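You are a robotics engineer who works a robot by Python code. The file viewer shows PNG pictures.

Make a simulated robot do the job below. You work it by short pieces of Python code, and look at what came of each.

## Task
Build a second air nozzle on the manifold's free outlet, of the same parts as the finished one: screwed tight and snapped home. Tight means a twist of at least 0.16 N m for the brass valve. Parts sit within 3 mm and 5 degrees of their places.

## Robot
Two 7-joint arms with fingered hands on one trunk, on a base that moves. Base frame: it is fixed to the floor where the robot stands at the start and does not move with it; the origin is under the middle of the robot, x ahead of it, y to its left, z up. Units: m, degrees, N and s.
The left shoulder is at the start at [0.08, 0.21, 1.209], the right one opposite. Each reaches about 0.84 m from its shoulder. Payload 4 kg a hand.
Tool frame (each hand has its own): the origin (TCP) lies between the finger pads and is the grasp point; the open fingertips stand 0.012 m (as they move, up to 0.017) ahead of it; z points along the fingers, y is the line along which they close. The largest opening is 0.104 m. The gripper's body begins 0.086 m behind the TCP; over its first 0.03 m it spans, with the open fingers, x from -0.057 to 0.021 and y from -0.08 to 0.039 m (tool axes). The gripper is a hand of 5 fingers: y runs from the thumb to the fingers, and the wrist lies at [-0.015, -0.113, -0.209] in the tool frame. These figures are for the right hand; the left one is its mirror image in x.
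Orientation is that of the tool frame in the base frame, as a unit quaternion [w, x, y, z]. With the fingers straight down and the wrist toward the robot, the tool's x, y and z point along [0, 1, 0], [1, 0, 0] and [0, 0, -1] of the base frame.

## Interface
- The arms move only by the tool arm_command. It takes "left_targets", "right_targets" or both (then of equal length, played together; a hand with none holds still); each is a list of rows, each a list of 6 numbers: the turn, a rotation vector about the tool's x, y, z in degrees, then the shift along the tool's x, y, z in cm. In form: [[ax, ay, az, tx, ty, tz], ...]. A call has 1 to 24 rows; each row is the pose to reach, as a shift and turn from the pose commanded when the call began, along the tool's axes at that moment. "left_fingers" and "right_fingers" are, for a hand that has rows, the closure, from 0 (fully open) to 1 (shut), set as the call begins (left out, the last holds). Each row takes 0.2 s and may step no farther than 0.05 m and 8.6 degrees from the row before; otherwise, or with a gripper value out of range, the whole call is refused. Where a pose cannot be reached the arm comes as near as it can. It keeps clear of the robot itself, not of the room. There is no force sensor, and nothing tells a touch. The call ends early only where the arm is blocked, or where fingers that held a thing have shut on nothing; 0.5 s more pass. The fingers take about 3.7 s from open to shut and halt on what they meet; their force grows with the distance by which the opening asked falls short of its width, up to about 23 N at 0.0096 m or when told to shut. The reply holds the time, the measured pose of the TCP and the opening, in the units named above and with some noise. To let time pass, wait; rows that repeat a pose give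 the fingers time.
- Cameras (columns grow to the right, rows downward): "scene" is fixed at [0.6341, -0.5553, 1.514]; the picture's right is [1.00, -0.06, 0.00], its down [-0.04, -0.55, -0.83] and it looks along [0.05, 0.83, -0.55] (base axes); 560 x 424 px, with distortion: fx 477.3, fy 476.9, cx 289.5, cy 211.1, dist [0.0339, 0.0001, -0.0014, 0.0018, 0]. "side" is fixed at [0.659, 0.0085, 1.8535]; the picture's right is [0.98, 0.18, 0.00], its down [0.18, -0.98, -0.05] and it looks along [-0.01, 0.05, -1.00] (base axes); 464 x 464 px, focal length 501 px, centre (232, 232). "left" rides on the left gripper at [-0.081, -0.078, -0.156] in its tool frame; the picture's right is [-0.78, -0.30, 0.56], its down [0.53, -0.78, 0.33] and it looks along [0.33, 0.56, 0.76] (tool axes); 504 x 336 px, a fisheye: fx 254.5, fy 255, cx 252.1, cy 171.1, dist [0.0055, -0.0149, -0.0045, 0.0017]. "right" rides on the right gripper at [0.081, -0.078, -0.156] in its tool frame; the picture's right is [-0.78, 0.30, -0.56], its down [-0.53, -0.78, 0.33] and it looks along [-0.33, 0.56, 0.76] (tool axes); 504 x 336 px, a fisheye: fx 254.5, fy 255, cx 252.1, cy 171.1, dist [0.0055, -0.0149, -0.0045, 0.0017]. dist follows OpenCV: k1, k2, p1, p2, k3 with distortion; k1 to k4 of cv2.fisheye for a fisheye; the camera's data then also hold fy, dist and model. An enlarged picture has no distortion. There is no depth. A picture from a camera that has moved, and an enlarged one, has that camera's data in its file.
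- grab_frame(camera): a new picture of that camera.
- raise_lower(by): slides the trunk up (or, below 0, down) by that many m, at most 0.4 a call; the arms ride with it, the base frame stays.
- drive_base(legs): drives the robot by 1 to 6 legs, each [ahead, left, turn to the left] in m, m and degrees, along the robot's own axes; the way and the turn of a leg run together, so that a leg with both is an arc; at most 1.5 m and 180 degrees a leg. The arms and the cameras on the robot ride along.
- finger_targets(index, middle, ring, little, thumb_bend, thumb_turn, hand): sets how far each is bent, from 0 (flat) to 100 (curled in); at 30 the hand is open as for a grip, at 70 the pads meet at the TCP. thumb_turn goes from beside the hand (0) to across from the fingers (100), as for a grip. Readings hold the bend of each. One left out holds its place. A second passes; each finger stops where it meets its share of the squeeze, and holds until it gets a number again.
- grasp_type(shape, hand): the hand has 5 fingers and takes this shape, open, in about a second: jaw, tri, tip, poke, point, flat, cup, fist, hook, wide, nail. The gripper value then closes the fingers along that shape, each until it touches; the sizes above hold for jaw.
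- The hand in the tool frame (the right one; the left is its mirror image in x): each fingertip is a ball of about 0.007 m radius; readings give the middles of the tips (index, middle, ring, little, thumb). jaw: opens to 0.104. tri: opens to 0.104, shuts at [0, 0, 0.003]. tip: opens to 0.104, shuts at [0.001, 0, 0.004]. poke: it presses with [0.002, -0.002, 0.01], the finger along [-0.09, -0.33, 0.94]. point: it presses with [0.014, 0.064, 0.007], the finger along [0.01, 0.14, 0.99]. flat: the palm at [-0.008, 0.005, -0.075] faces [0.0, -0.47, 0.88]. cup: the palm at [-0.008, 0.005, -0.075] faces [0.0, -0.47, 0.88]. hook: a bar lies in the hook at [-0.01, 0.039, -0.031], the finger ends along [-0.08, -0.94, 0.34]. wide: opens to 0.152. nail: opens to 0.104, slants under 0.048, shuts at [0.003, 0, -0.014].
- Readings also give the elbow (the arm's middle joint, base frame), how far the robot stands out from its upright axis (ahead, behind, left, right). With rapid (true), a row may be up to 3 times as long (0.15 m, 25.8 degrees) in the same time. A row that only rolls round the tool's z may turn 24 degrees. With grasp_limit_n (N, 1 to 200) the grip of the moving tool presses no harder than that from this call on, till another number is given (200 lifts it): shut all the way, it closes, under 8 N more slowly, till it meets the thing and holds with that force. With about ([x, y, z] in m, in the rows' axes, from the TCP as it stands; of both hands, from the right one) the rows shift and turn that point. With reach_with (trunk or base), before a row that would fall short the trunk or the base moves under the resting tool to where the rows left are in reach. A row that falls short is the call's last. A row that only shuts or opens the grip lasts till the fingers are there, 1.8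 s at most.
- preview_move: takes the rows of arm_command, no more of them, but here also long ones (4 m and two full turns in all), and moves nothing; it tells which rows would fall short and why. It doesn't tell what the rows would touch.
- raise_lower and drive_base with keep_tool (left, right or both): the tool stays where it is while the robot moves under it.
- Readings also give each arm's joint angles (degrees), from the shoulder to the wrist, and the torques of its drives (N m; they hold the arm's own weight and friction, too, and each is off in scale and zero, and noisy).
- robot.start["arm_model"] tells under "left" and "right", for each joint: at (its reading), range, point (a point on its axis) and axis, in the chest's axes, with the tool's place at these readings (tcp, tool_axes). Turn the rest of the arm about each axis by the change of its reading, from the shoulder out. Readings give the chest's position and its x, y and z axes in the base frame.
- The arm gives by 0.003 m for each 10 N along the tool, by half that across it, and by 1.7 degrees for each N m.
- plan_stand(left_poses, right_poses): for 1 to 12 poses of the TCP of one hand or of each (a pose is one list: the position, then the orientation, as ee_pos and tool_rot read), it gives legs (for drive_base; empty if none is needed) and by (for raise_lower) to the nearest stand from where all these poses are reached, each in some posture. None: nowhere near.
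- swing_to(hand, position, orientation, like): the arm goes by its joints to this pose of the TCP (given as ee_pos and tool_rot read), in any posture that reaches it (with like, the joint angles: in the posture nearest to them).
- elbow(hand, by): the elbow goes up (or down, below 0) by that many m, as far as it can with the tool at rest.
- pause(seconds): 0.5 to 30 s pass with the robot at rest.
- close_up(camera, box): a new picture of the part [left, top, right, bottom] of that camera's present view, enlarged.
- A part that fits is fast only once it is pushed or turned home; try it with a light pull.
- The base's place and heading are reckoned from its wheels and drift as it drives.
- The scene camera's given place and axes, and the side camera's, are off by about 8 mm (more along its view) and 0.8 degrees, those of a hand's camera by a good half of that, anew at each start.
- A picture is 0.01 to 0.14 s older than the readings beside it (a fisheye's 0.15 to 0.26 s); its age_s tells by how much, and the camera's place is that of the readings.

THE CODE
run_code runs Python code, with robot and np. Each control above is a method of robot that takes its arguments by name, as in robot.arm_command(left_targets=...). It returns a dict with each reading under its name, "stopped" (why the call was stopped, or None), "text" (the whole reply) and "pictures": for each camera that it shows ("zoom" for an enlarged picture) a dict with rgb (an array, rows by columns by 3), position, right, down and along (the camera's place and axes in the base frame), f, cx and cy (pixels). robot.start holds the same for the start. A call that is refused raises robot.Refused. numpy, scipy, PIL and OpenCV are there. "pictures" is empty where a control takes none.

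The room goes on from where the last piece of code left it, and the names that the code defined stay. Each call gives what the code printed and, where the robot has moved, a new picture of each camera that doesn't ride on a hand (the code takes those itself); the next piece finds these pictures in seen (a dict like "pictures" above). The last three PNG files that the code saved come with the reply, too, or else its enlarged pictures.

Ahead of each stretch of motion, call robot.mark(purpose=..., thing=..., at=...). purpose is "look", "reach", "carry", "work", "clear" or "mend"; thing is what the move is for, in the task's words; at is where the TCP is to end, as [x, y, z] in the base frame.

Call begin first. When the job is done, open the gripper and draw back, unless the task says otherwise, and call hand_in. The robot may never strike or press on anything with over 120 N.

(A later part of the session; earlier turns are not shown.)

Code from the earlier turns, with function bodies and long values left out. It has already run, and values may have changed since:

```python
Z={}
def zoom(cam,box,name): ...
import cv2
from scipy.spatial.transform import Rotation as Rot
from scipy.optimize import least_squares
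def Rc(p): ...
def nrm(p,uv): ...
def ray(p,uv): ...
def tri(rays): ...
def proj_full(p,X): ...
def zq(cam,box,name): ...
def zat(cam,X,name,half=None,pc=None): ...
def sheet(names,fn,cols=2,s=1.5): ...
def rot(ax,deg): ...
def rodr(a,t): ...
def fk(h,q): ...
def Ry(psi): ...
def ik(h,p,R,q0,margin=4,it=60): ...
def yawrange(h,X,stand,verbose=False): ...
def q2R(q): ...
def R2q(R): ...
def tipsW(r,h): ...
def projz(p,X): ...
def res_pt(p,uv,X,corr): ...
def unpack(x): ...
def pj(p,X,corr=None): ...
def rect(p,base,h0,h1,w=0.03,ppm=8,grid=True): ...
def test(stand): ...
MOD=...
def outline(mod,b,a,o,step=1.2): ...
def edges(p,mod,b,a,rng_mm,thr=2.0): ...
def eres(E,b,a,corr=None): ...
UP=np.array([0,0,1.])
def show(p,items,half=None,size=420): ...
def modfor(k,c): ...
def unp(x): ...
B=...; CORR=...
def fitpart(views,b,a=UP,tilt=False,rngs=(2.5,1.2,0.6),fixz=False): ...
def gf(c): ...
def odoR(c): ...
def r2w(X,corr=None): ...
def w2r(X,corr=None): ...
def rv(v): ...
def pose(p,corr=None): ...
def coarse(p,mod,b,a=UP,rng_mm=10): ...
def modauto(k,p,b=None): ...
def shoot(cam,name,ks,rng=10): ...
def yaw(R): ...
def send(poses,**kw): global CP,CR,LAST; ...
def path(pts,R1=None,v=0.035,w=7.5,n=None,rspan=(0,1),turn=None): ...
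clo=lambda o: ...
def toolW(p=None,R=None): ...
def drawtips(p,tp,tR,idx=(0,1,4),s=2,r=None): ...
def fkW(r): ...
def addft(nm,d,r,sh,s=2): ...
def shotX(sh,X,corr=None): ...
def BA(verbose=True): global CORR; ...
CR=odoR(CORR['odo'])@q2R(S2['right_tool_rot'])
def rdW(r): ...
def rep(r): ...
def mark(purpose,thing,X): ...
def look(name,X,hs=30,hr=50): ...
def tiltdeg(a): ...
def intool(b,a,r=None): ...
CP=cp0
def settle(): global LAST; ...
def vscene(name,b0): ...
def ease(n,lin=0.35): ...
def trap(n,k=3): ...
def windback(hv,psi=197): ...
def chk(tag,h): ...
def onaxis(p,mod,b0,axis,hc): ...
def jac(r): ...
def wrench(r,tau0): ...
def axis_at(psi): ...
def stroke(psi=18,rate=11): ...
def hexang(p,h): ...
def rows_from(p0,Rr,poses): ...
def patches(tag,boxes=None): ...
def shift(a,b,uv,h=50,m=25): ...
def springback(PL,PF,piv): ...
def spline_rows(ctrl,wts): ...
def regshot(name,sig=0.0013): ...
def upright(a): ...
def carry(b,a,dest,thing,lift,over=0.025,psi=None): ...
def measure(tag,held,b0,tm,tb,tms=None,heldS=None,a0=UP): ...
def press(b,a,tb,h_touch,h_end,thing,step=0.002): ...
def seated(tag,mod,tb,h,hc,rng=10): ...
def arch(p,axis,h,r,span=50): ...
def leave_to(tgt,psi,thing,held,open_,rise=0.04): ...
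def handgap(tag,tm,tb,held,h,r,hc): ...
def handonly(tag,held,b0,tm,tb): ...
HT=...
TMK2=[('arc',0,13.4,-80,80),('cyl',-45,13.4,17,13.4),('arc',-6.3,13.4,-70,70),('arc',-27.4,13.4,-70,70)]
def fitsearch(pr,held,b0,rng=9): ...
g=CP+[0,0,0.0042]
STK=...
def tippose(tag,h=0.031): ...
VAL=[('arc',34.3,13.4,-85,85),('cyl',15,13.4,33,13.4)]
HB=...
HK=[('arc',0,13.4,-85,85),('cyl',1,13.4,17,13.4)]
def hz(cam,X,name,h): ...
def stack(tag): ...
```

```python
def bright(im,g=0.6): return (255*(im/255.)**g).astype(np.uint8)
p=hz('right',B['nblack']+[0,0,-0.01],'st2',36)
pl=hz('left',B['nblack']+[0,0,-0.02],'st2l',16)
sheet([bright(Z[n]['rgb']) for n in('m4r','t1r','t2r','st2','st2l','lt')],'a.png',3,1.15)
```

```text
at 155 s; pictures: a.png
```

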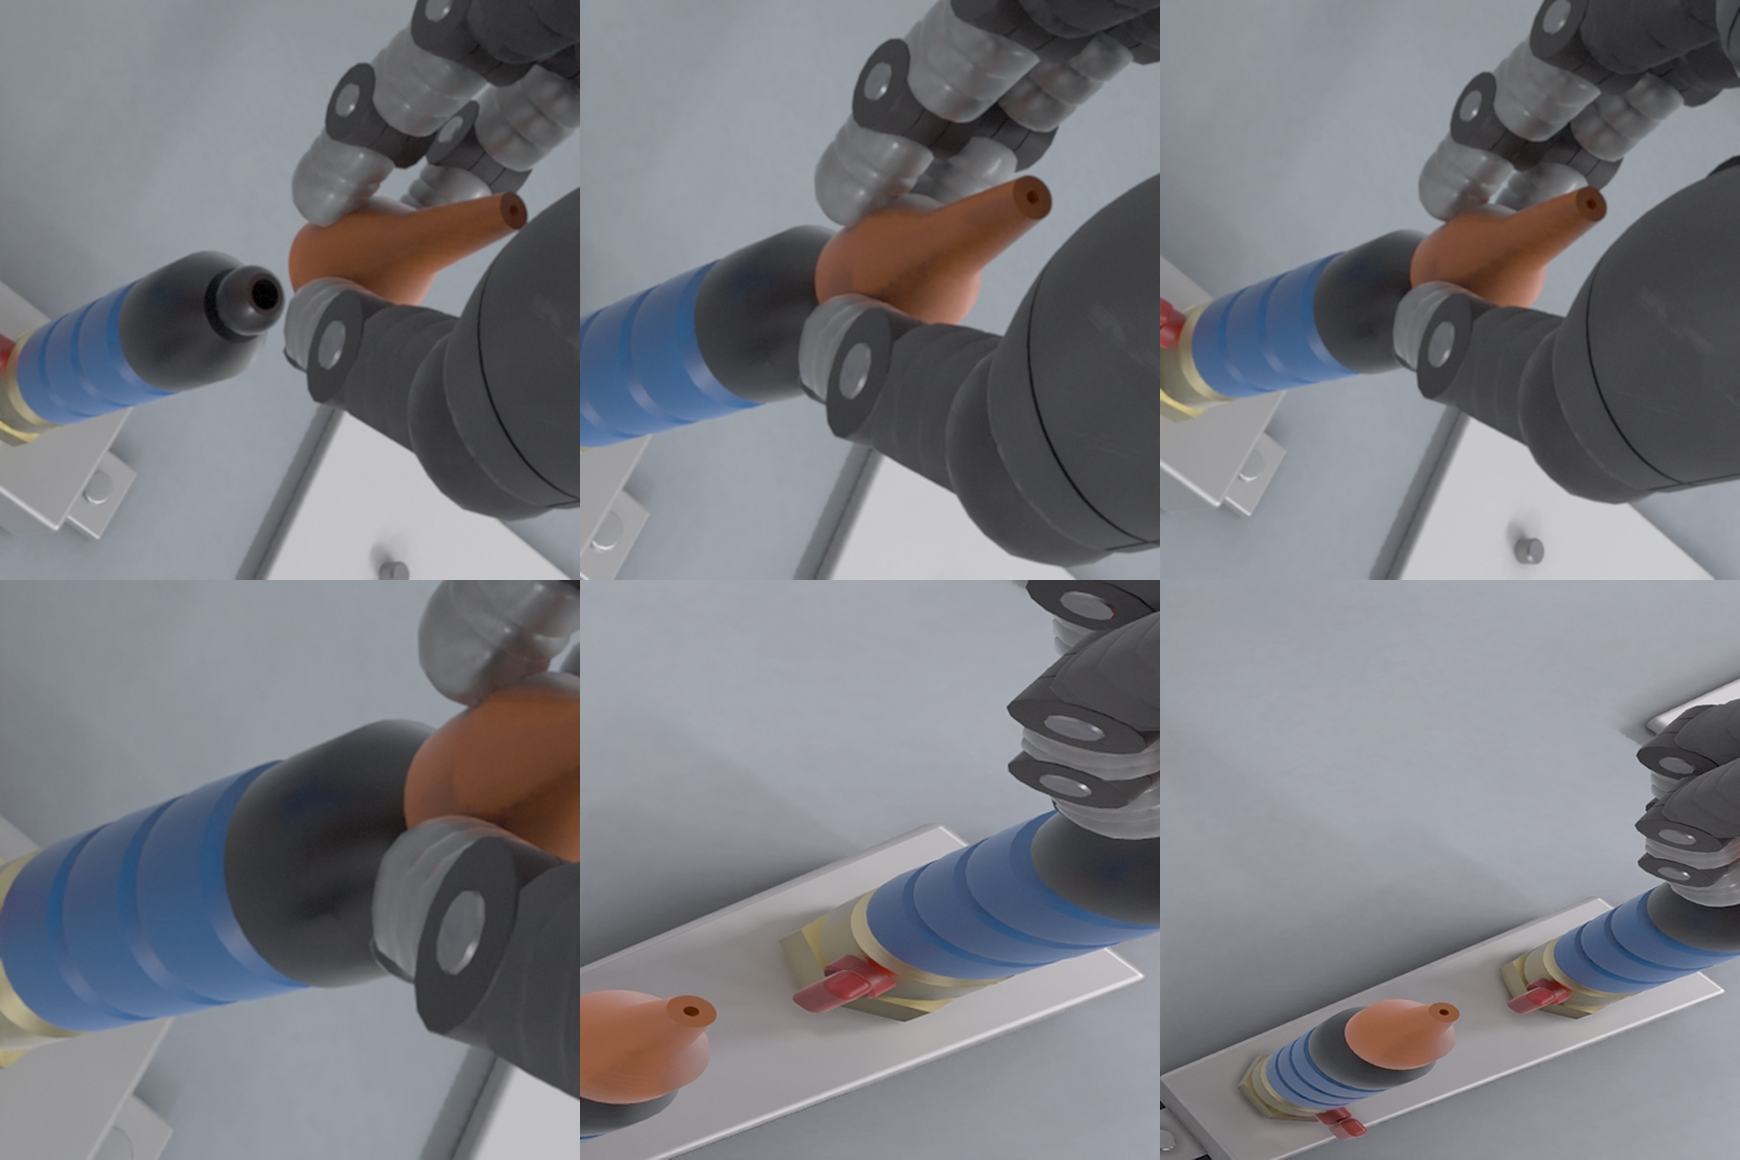

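```python
RS=HB+[('arc',21.3,13.4,-70,70),('arc',42.6,13.4,-70,70),('arc',64.8,13.4,-85,85),('cyl',66,13.4,82,13.4)]
def gscore(p,mod,b,a,sig=1.3):
    if 'gx' not in p:
        sm=cv2.GaussianBlur(np.sqrt(p['rgb'].astype(np.float32)*128),(0,0),sig);p['gx']=cv2.Sobel(sm,-1,1,0);p['gy']=cv2.Sobel(sm,-1,0,1)
    o,R=pose(p);X,T=outline(mod,b,a,o);uv=pj(p,X);t=pj(p,X+1e-4*T)-uv;t/=np.linalg.norm(t,axis=1)[:,None];n=np.c_[-t[:,1],t[:,0]];return uv,n
def leanfit(p,rng=6):
    q={k:v for k,v in p.items() if k!='shot'};piv=B['nvalve']+[0,0,.0485];best=(0,)
    o,R=pose(q);ppm=q['f']/((piv-o)@R[:,2])/1e3;d=np.arange(-rng,rng+.01,0.4)*ppm;D=np.stack(np.meshgrid(d,d),-1).reshape(-1,2)
    uv0,n0=gscore(q,VAL,B['nvalve'],UP)
    for tx in np.arange(-5,2.1,.5):
        for ty in np.arange(-3,3.1,.5):
            a=np.array([np.radians(tx),np.radians(ty),1]);uv,n=gscore(q,RS,piv-a*.006,a);uv=np.vstack([uv,uv0]);n=np.vstack([n,n0])
            G=(uv[None]+D[:,None]).astype(np.float32);f=lambda I:cv2.remap(I,G[...,0],G[...,1],cv2.INTER_LINEAR)
            sc=np.sqrt(np.linalg.norm(f(q['gx'])*n[None,:,:1].astype(np.float32)+f(q['gy'])*n[None,:,1:].astype(np.float32),axis=2)).mean(1);k=sc.argmax()
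            if sc[k]>best[0]:best=(sc[k],a,R[:,:2]@D[k]/ppm/1e3)
    _,a,s=best
    for rg in(1,.5):
        Es=[edges(q,VAL,B['nvalve']+s,UP,rg),edges(q,RS,piv-a*.006+s,a,rg)]
        un=lambda x:(s+R[:,:2]@x[:2]/1e3,a+np.r_[x[2:]/50,0])
        def G(x):
            s_,a_=un(x);return np.r_[eres(Es[0],B['nvalve']+s_,UP),eres(Es[1],piv-a_*.006+s_,a_)]
        s,a=un(least_squares(G,np.zeros(4),loss='cauchy',f_scale=.2).x)
    print('shift',(s*1e3).round(1),'lean',tiltdeg(a));return s,a,show(q,[(VAL,B['nvalve']+s,UP),(RS,piv-a*.006+s,a)],size=520)
ims=[]
for n in('m4r','m5r','t2r','st1right','lt','st1left'):
    print(n,end=' ');ims.append(leanfit(Z[n])[2])
sheet(ims,'a.png',3,1)
```

```text
m4r shift [-0.1 -2.2 -0.1] lean [-0.08  0.03]
m5r shift [-0.7 -2.6 -0.6] lean [-1.4   1.15]
t2r shift [-1.1 -0.4 -1.1] lean [-2.54 -0.65]
st1right shift [-1.1 -0.5 -1.1] lean [-2.47 -0.59]
lt shift [-5.1 -0.4 -3. ] lean [-0.07  0.02]
st1left shift [-1.  -4.6 -3.6] lean [-2.04 -0.37]
at 155 s; pictures: a.png
```

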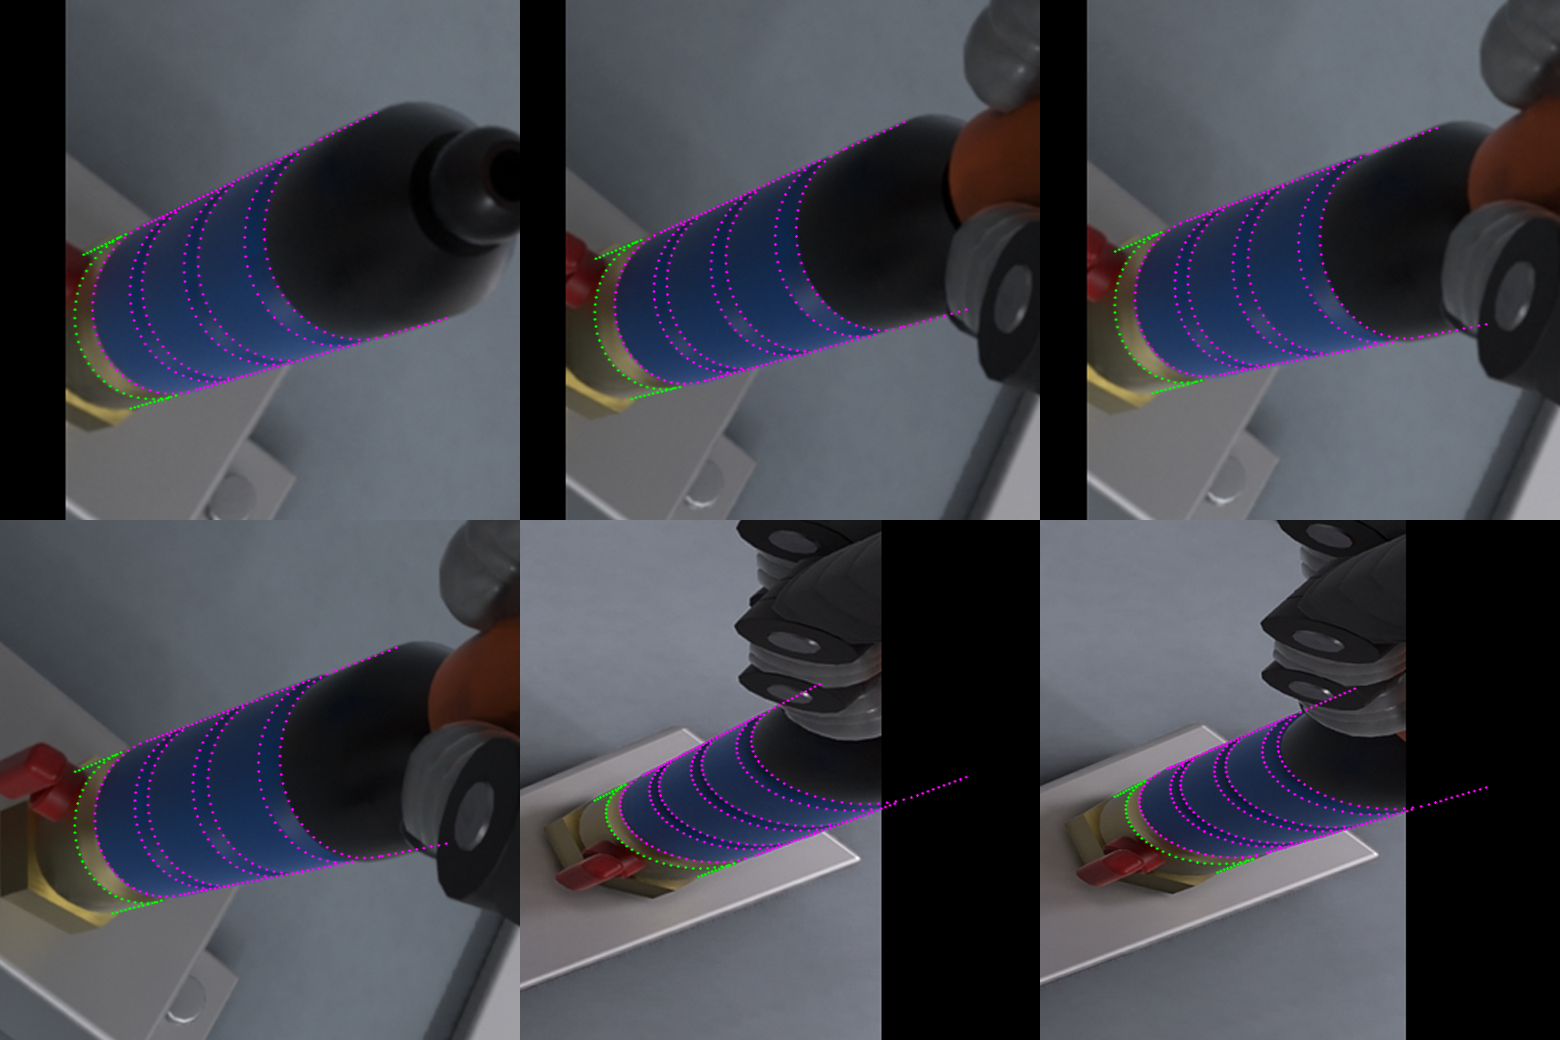

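```python
b=B['nblack']+np.array([-3.2,-0.7,33.0])/1e3;a=np.array([np.tan(np.radians(-6.4)),np.tan(np.radians(8.1)),1])
D=upright(a);off=D@(CP-b);p2=B['nblack']+[0,0,0.0325]+off;c0=CP.copy();r0=CR.copy();v=Rot.from_matrix(D).as_rotvec()
poses=[(c0+(p2-c0)*f,rv(v*f)@r0) for f in ease(5)]
txt=robot.preview_move(right_targets=rows_from(CP,CR,poses))['text'];assert txt.startswith('every'),txt
mark('mend','orange nozzle tip',p2);send(poses);settle()
def tippose(tag,h=0.032):
    tb=B['nblack'];ps,pr=look(tag,tb+[0,0,0.025],32,68);CORR[tag]=np.zeros(6)
    s,al,im=leanfit(pr,4);CORR[tag][:3]=-s;pr['shot']=tag
    ball=B['nvalve']+[0,0,.0485]+al*0.093
    out=fitsearch(pr,HT,np.r_[ball[:2],tb[2]+h]);n,b,a,e=out[0];print(n,(b-tb)*1e3,tiltdeg(a),e)
    o=pose(pr)[0];c=b+a*.003;d=c-o;t=((ball-o)[:2]@d[:2])/(d[:2]@d[:2]);b=o+d*t-a*.003
    b,a,e=fitpart([(pr,HT)],b,a,tilt=True,fixz=True,rngs=(1,.5));print('ball at',((ball-tb)*1e3).round(1),'tip base',((b-tb)*1e3).round(1),tiltdeg(a),e,'TCP above base',round((CP[2]-b[2])*1e3,1))
    piv=B['nvalve']+[0,0,.0485]
    sheet([bright(show(pr,[(HT,b,a),(RS,piv-al*.006,al)],half=220,size=800)),ps['rgb']],'a.png',2,1)
    return b,a
b,a=tippose('t3')
```

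```text
t 156.9 stop None cmd [0.7345 0.2104 1.0348] err mm [ 0.9 -0.3  1.5] fk err [-2.  -1.6  2.7] rot err [-0.44 -0.04  0.09] yaw 29.7 open 0.0118
  q [44.7, 71.7, -95.3, 114.2, 37.9, -69.2, 68.2] tau [-0.05, 8.75, 4.21, 1.54, -0.62, 0.45, 0.0] elbow [0.6593, -0.1835, 1.214] chest z 1.3091
  bend [68.0, 65.0, 100.0, 100.0, 66.0, 100.0] tips [[7.6, 11.5, 2.8], [-7.9, 13.5, 3.3], [0.9, -14.2, 3.1]]
t 157.5 stop None cmd [0.7345 0.2104 1.0348] err mm [ 0.8 -0.3  1.5] fk err [-2.7 -1.4  3. ] rot err [-0.44 -0.04  0.09] yaw 29.7 open 0.0118
  q [44.7, 71.7, -95.3, 114.3, 37.9, -69.2, 68.1] tau [-0.31, 8.87, 4.71, 1.42, -0.47, 0.37, 0.03] elbow [0.6593, -0.1835, 1.214] chest z 1.3091
  bend [68.0, 65.0, 100.0, 100.0, 66.0, 100.0] tips [[7.6, 11.5, 2.8], [-7.9, 13.5, 3.3], [0.9, -14.2, 3.1]]
shift [-1.6 -1.  -1.4] lean [ 0.78 -0.71]
42 [ 0.6762 -1.348  34.3694] [-3.74  4.8 ] [0.07]
ball at [ 1.3 -1.2 34.2] tip base [ 1.6 -1.3 33.1] [-3.54  4.47] [0.06] TCP above base 9.9
at 157 s; pictures: scene, side, a.png
```

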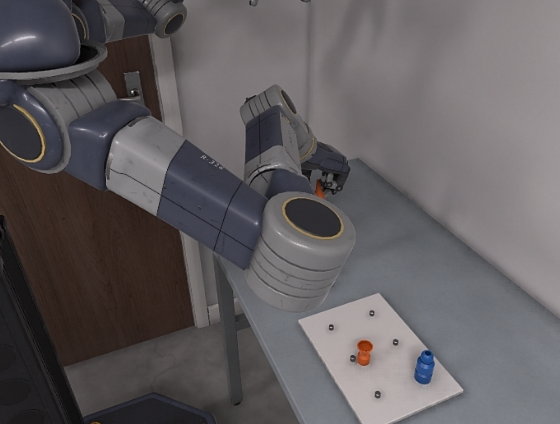

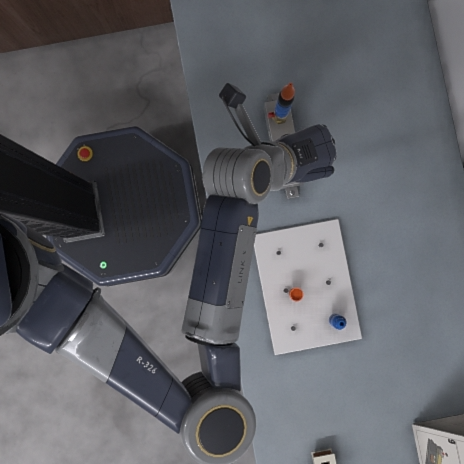

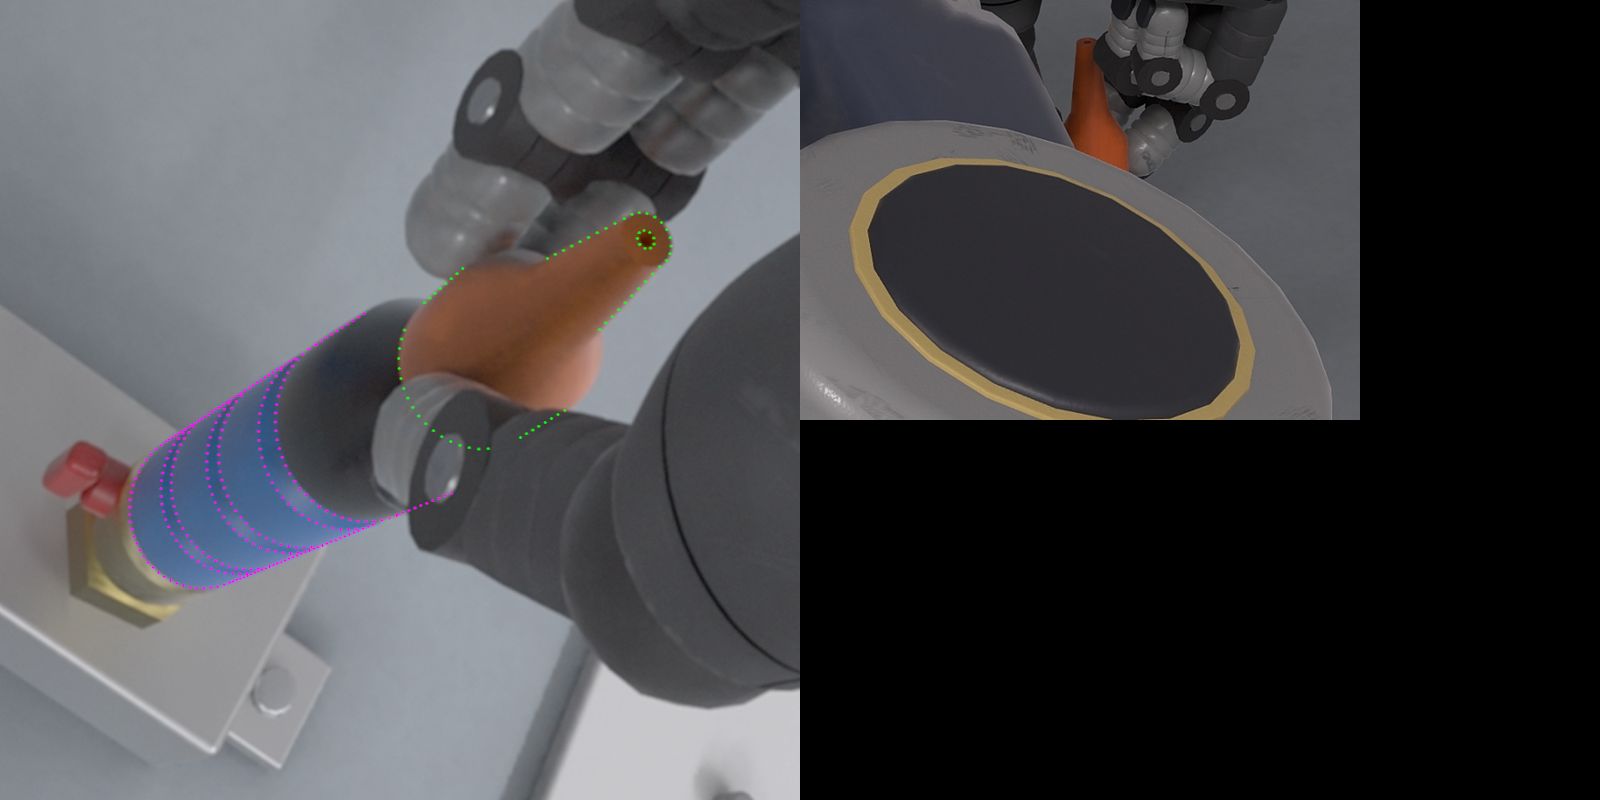

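```python
HS=[('cyl',27,5.1,45,3.1),('arc',46.4,1.0,0,360),('arc',46.4,3.0,100,260)]
def tipboth(tag,b,a):
    ps,pr=Z[tag+'s'],Z[tag+'r'];tb=B['nblack']
    b1,a1,e=fitpart([(ps,HS)],b+coarse(ps,HS,b,a,4),a,tilt=False,fixz=True,rngs=(1,.5))
    Es=[edges(pr,HT,b,a,.5),edges(ps,HS,b1,a1,.5)]
    x=least_squares(lambda x:np.concatenate([eres(E,b+x[:3]/1e3,np.r_[x[3:]/50,1]) for E in Es]),np.zeros(5),loss='soft_l1',f_scale=.2).x
    bb=b+x[:3]/1e3;aa=np.r_[x[3:]/50,1];aa/=np.linalg.norm(aa);print('BOTH',(bb-tb)*1e3,tiltdeg(aa),[round(float(np.median(np.abs(eres(E,bb,aa)))),2) for E in Es])
    sheet([show(ps,[(MOD['tip'],bb,aa)],size=600),show(pr,[(HT,bb,aa)],size=600)],'b.png',2,1)
    return bb,aa
b,a=tipboth('t3',b,a)
```

```text
BOTH [ 1.8753 -1.4032 31.9944] [-3.67  4.44] [0.2, 0.29]
at 157 s; pictures: b.png
```

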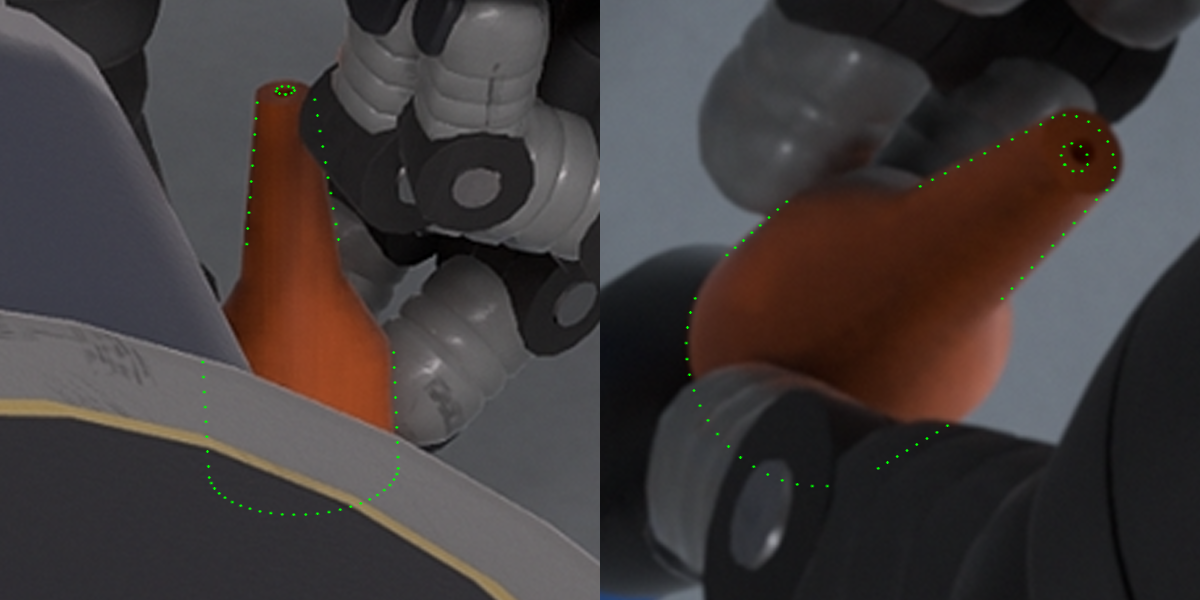

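```python
g=np.r_[B['nblack'][:2]+[-0.0001,-0.0006],B['nblack'][2]+0.0315+0.013]
mark('mend','orange nozzle tip',g)
send([(CP.copy(),CR)],right_fingers=clo(0.032))
c0=CP.copy();r0=CR.copy();v=Rot.from_matrix(Ry(30)@r0.T).as_rotvec()
send([(c0+(g-c0)*f,rv(v*f)@r0) for f in ease(4)]);settle()
b,a=tippose('t4')
```

```text
t 159.2 stop None cmd [0.7345 0.2104 1.0348] err mm [ 0.8 -0.3  1. ] fk err [-2.1 -1.8  2.9] rot err [-0.28  0.    0.09] yaw 29.7 open 0.0309
  q [44.8, 71.7, -95.3, 114.3, 37.9, -69.2, 68.2] tau [-0.27, 9.58, 4.74, 1.88, -0.69, 0.5, 0.05] elbow [0.6593, -0.1835, 1.214] chest z 1.3091
  bend [58.0, 58.0, 96.0, 97.0, 59.0, 100.0] tips [[9.0, 22.6, 4.1], [-7.9, 22.8, 3.2], [0.6, -24.6, 2.6]]
t 160.3 stop None cmd [0.7359 0.2089 1.0362] err mm [-0.7  0.6  0.5] fk err [-3.2 -0.2  2.6] rot err [-0.04  0.16 -0.16] yaw 29.8 open 0.0309
  q [38.6, 74.9, -94.1, 112.0, 40.6, -76.3, 67.8] tau [0.08, 10.27, 5.05, 0.96, -0.59, 0.32, 0.04] elbow [0.6766, -0.1558, 1.2329] chest z 1.3091
  bend [58.0, 58.0, 95.0, 96.0, 59.0, 100.0] tips [[9.0, 22.6, 4.1], [-7.9, 22.8, 3.2], [0.6, -24.6, 2.6]]
t 160.8 stop None cmd [0.7359 0.2089 1.0362] err mm [-0.6  0.4  0.5] fk err [-2.4 -0.8  2.8] rot err [-0.04  0.16 -0.16] yaw 29.8 open 0.0309
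  q [38.7, 74.9, -94.1, 112.0, 40.5, -76.3, 67.8] tau [-0.02, 9.35, 4.91, 0.99, -0.75, 0.39, 0.04] elbow [0.6763, -0.1576, 1.2323] chest z 1.3091
  bend [58.0, 58.0, 95.0, 96.0, 59.0, 100.0] tips [[9.0, 22.6, 4.1], [-7.9, 22.8, 3.2], [0.6, -24.6, 2.6]]
shift [-1.1 -1.2 -0.9] lean [-0.26  0.1 ]
66 [ 1.2842 -0.4719 30.0741] [-3.59  5.03] [0.06]
ball at [-0.4  0.2 34.2] tip base [ 0.1 -0.1 32.4] [-4.5   5.31] [0.08] TCP above base 12.1
at 161 s; pictures: scene, side, a.png
```

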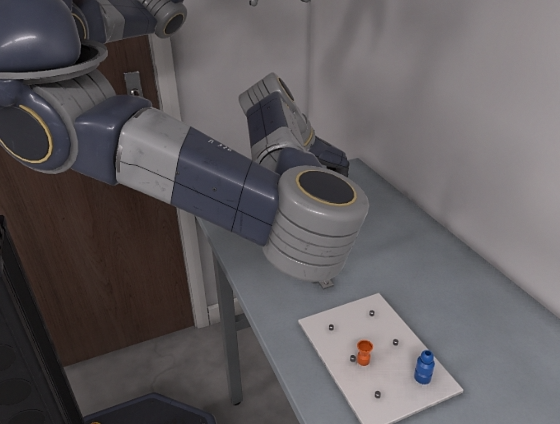

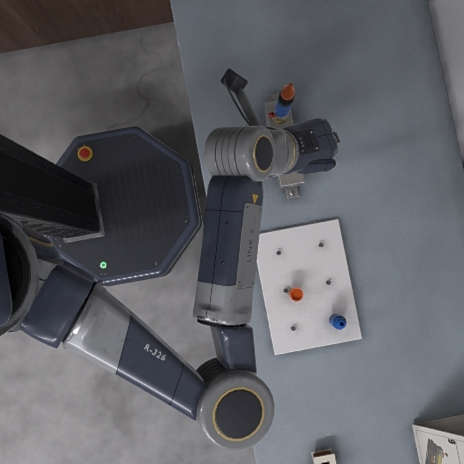

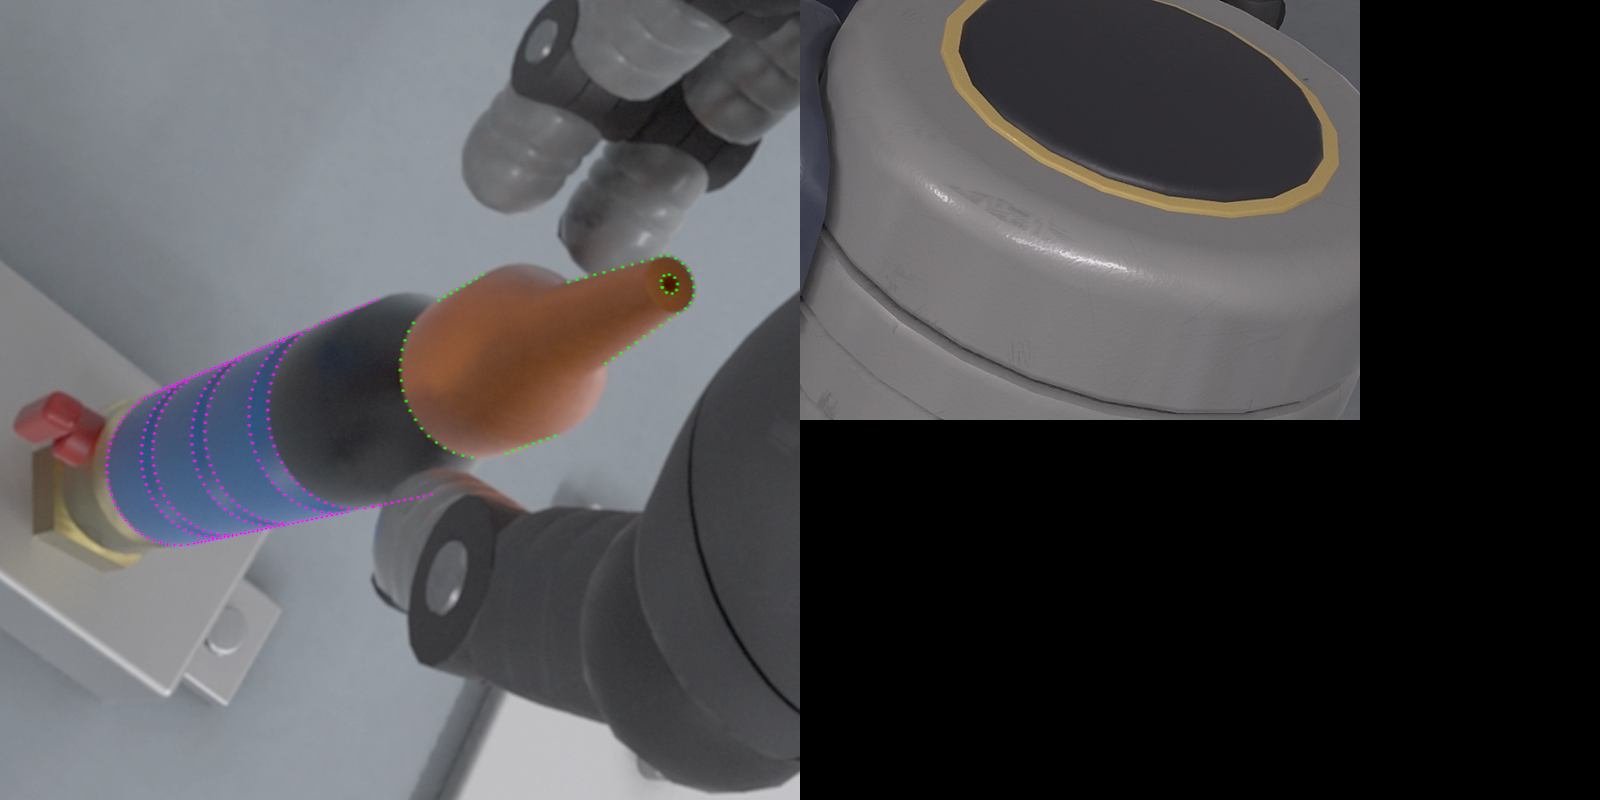

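```python
mark('look','orange nozzle tip',CP)
LAST=robot.elbow(hand='right',by=-0.13);rep(LAST);print(LAST['stopped']);settle()
b,a=tippose('t5')
HS=MOD['tip']
b,a=tipboth('t5',b,a)
p,_=zat('scene',B['nblack']+[0,0,0.005],'t5w',33)
print('new',[arch(p,B['nvalve'],h,r) for h,r in((34.3,13.4),(42.5,13.4),(101,13.4),(107.3,13.4))])
sheet([bright(p['rgb'],.7)],'c.png',1,2.2)
```

```text
t 162.1 stop None cmd [0.7359 0.2089 1.0362] err mm [-0.7  0.5  0.6] fk err [-3.3 -1.   2.1] rot err [ 0.11  0.2  -0.22] yaw 29.8 open 0.0309
  q [35.7, 48.7, -74.4, 112.0, 25.1, -90.8, 45.5] tau [-0.68, 8.68, 3.74, 2.57, -0.65, 0.56, 0.01] elbow [0.6207, -0.1219, 1.106] chest z 1.3082
  bend [58.0, 58.0, 95.0, 96.0, 59.0, 100.0] tips [[9.0, 22.6, 4.1], [-7.9, 22.8, 3.2], [0.6, -24.6, 2.6]]
None
t 162.6 stop None cmd [0.7359 0.2089 1.0362] err mm [-0.7  0.3  0. ] fk err [-3.  -1.2  1.4] rot err [-0.04  0.16 -0.16] yaw 29.8 open 0.0309
  q [35.8, 48.7, -74.6, 112.0, 25.0, -90.7, 45.6] tau [-0.05, 8.17, 3.7, 3.24, -0.5, 0.69, 0.07] elbow [0.6199, -0.1266, 1.1069] chest z 1.3082
  bend [58.0, 58.0, 95.0, 96.0, 59.0, 100.0] tips [[9.0, 22.6, 4.1], [-7.9, 22.8, 3.2], [0.6, -24.6, 2.6]]
shift [-1.4 -1.4 -1.2] lean [-0.21 -0.06]
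67 [ 0.953  -0.5982 30.9418] [-3.67  4.98] [0.04]
ball at [-0.3 -0.1 34.2] tip base [ 0.1 -0.4 32.6] [-4.36  5.24] [0.04] TCP above base 11.9
BOTH [ 0.0785 -0.4395 31.8632] [-4.2   5.16] [0.14, 0.15]
new [34.3, 41.2, 99.53, 106.08]
at 163 s; pictures: scene, side, a.png, b.png, c.png
```

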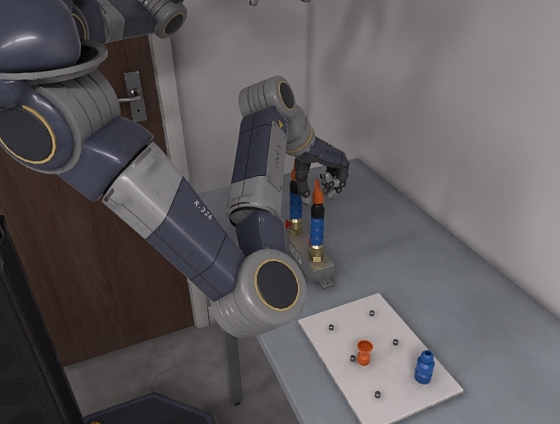

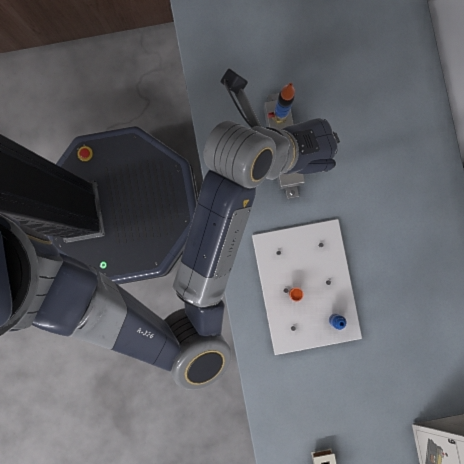

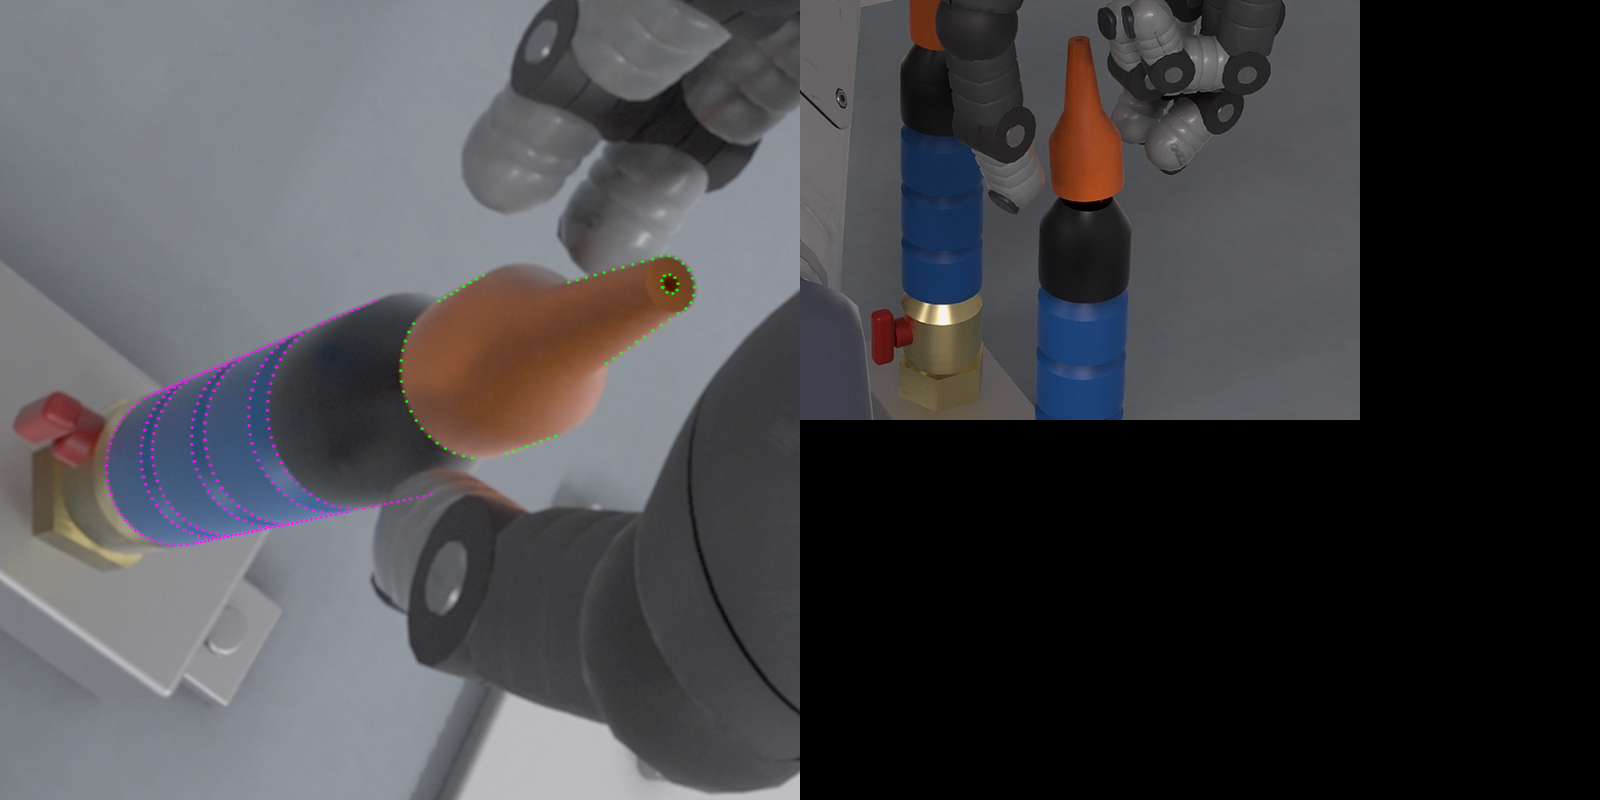

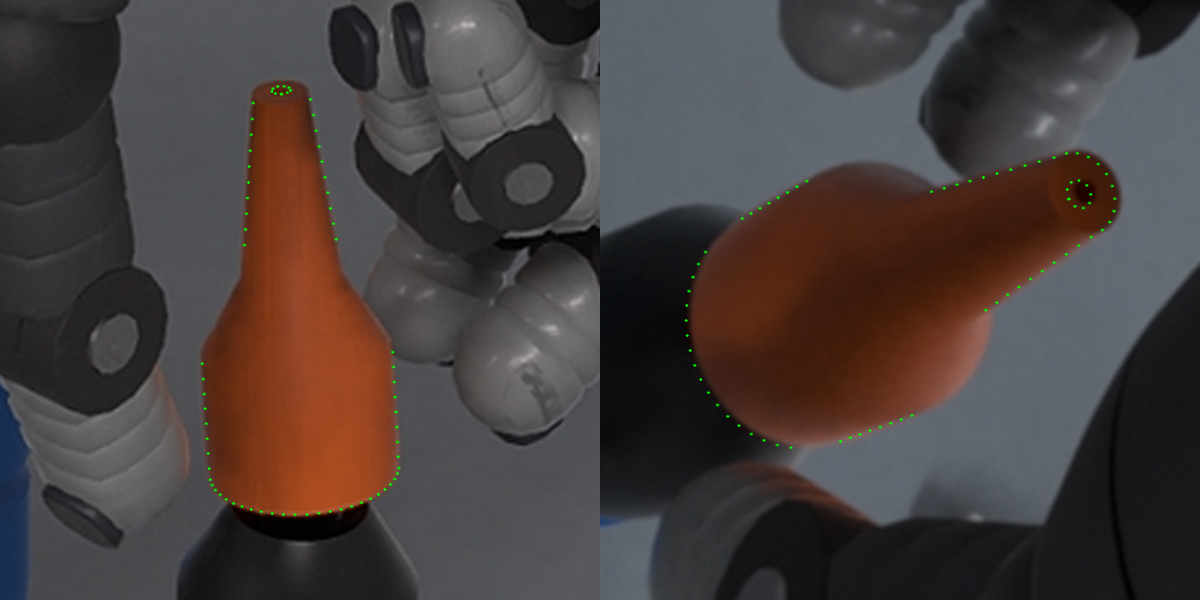

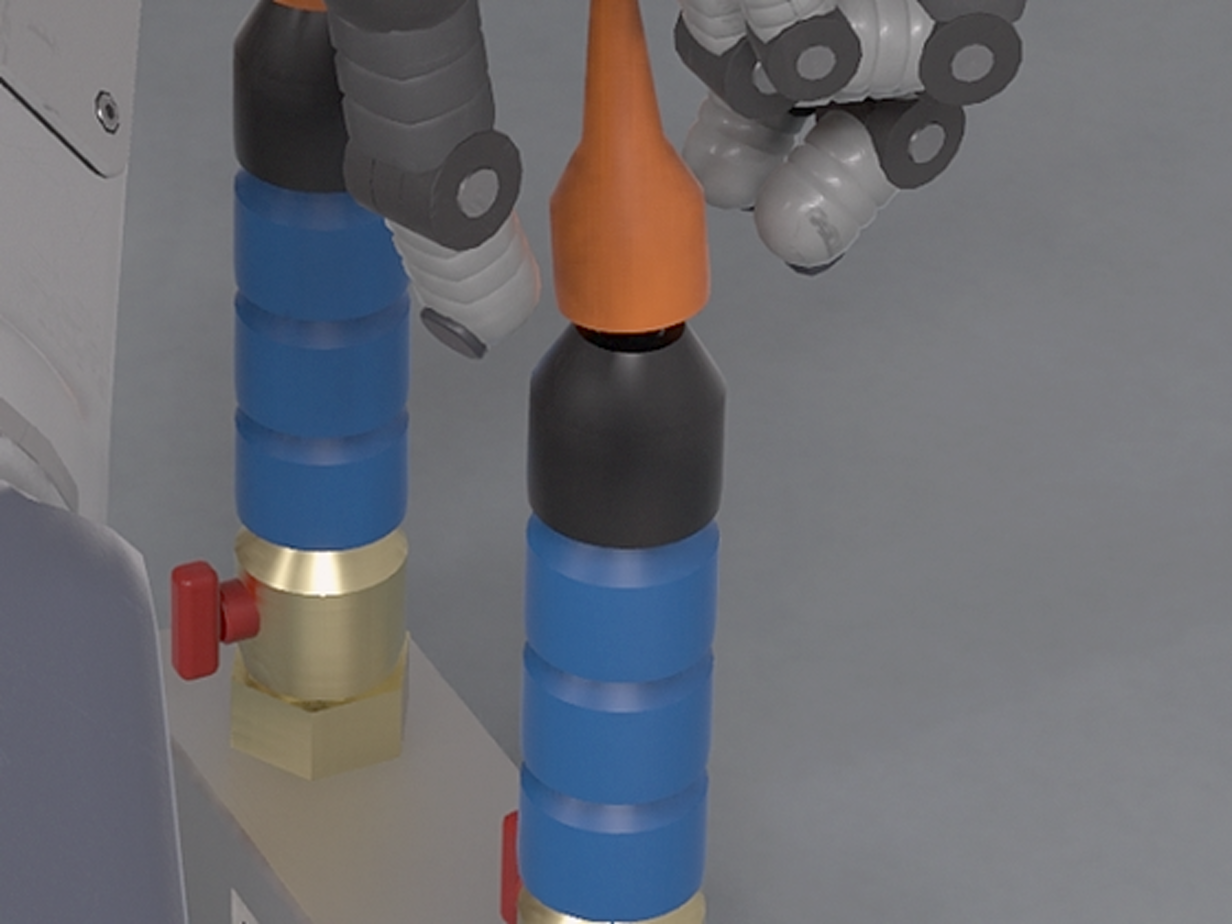

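```python
pg=Z['g4r'];bg,ag,e=fitpart([(pg,HT)],B['tip']+[-.0002,.0002,.0016],np.array([.035,.03,1]),tilt=True,rngs=(1,.5));o,R=pose(pg);XcTip=R.T@(bg+ag*0.0105-o);print(XcTip,e)
pr=Z['t5r'];bn,an,e=fitpart([(pr,HT)],b,a,tilt=True,rngs=(1,.5));o,R=pose(pr);gc=o+R@XcTip
print('part contact point - grip centre (mm)',(bn+an*0.0105-gc)*1e3,'grip centre - cmd',(gc-CP+b-bn)*1e3)
ps=Z['t5s'];sheet([drawtips(ps,CP,CR,s=2)],'a.png',1,1)
```

```text
[0.     0.0374 0.1908] [0.05]
part contact point - grip centre (mm) [-1.8059 -0.4781  0.1134] grip centre - cmd [ 1.3075  1.5489 -2.3118]
0 [663.7 246.3] ppm 6.81
1 [735.5 290.9] ppm 6.9
4 [435.  359.3] ppm 7.02
at 163 s; pictures: a.png
```

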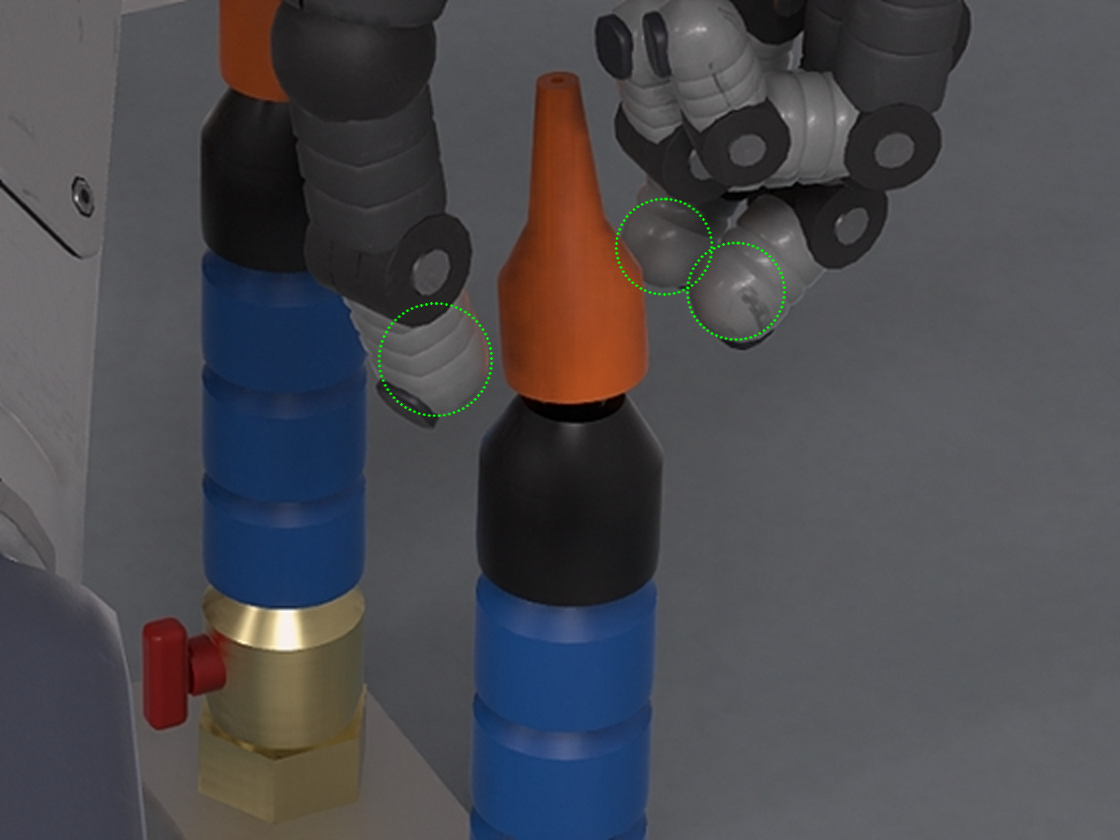

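```python
g=CP+[-0.0016,-0.0003,0.0005];mark('mend','orange nozzle tip',g+[0,0,.015])
send([(g,CR)])
send([(CP.copy(),CR)],right_fingers=1.0,grasp_limit_n=16)
send([(CP+[0,0,z],CR) for z in(.002,.006,.012,.015)]);settle()
def both(tag,b0):
    tb=B['nblack'];ps,pr=look(tag,tb+[0,0,0.028],33,68);CORR[tag]=np.zeros(6)
    p,_=zat('scene',B['nblue']+[0,0,0.03],tag+'w',33)
    hs=[arch(p,B['nvalve'],h,r) for h,r in((34.3,13.4),(41.8,13.4),(106.7,13.4))];print('valve, hose, reducer heights',hs)
    base=B['nvalve']+[0,0,hs[1]/1e3]
    m=RS+[('arc',64.8+28.5,7.4,-60,60)]
    bs,as_,e=fitpart([(p,RS)],base,tilt=True,fixz=True,rngs=(1.5,.8,.5));print('stack in scene view',((bs-base)*1e3).round(2),tiltdeg(as_),e)
    bt,at,e=fitpart([(pr,RS)],base+coarse(pr,RS,base,UP,5),tilt=True,fixz=True,rngs=(1,.5));print('stack in hand view',((bt-base)*1e3).round(2),tiltdeg(at),e)
    CORR[tag][:3]=base-bt;pr['shot']=tag
    ball=base+at*0.099;print('ball',((ball-tb)*1e3).round(2))
    n,b,a,e=fitsearch(pr,HT,b0)[0];print('hand only',n,(b-tb)*1e3,tiltdeg(a),e)
    b,a=tipboth(tag,b,a);print('TCP above base',(CP[2]-b[2])*1e3)
    sheet([bright(ps['rgb'],.7),bright(pr['rgb'],.7)],'a.png',2,1.4)
    return b,a,ball
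b,a,ball=both('t6',B['nblack']+[0,0,0.047])
```

```text
t 163.0 stop None cmd [0.7343 0.2086 1.0367] err mm [-0.3  0.8  1. ] fk err [-2.7 -1.   1.9] rot err [-0.04  0.16 -0.16] yaw 29.8 open 0.0309
  q [35.8, 48.7, -74.6, 112.3, 25.0, -90.9, 45.8] tau [-0.29, 7.74, 3.73, 3.54, -0.62, 0.55, 0.07] elbow [0.6199, -0.1266, 1.1069] chest z 1.3082
  bend [58.0, 58.0, 95.0, 96.0, 59.0, 100.0] tips [[9.0, 22.6, 4.1], [-7.9, 22.8, 3.2], [0.6, -24.6, 2.6]]
t 164.7 stop None cmd [0.7343 0.2086 1.0367] err mm [-0.5  0.7  1.1] fk err [-2.7 -0.9  1.9] rot err [-0.04  0.16 -0.16] yaw 29.8 open 0.0136
  q [35.8, 48.7, -74.6, 112.3, 25.0, -90.9, 45.8] tau [-0.24, 9.15, 4.08, 3.26, -0.52, 0.64, 0.01] elbow [0.6199, -0.1266, 1.1069] chest z 1.3082
  bend [66.0, 65.0, 99.0, 100.0, 64.0, 100.0] tips [[8.5, 11.5, 3.7], [-8.6, 12.6, 4.0], [-0.2, -15.0, 3.3]]
t 165.9 stop None cmd [0.7343 0.2086 1.0517] err mm [-0.1  0.4  1.8] fk err [-1.8 -1.6  2.6] rot err [-0.04  0.16 -0.16] yaw 29.8 open 0.0132
  q [34.3, 50.7, -71.9, 112.8, 27.1, -93.4, 45.9] tau [-0.32, 9.15, 4.0, 2.57, -0.48, 0.61, -0.05] elbow [0.6238, -0.1172, 1.113] chest z 1.3082
  bend [66.0, 65.0, 100.0, 100.0, 63.0, 100.0] tips [[8.0, 11.7, 4.3], [-7.3, 13.0, 4.1], [0.2, -14.6, 1.6]]
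t 166.5 stop None cmd [0.7343 0.2086 1.0517] err mm [0.  0.4 1.6] fk err [-1.8 -1.2  2.8] rot err [-0.04  0.16 -0.16] yaw 29.8 open 0.0132
  q [34.3, 50.7, -71.9, 112.8, 27.1, -93.3, 45.9] tau [-0.19, 8.71, 3.75, 2.79, -0.57, 0.63, 0.06] elbow [0.6238, -0.1172, 1.113] chest z 1.3082
  bend [66.0, 65.0, 100.0, 100.0, 63.0, 100.0] tips [[8.0, 11.7, 4.3], [-9.1, 12.4, 3.5], [0.2, -14.6, 1.6]]
valve, hose, reducer heights [34.29, 42.44, 106.14]
stack in scene view [-2.52  3.08  0.  ] [ 1.28 -2.34] [0.12]
stack in hand view [-3.68  2.49 -3.01] [ 0.29 -1.53] [0.18]
ball [ 0.5  -2.64 34.14]
hand only 53 [ 5.2059 -4.9454 47.5295] [-1.05  1.57] [0.06]
BOTH [ 0.8352 -3.947  50.5947] [0.61 1.53] [0.19, 0.58]
TCP above base 9.405293665725178
at 167 s; pictures: scene, side, b.png, a.png
```

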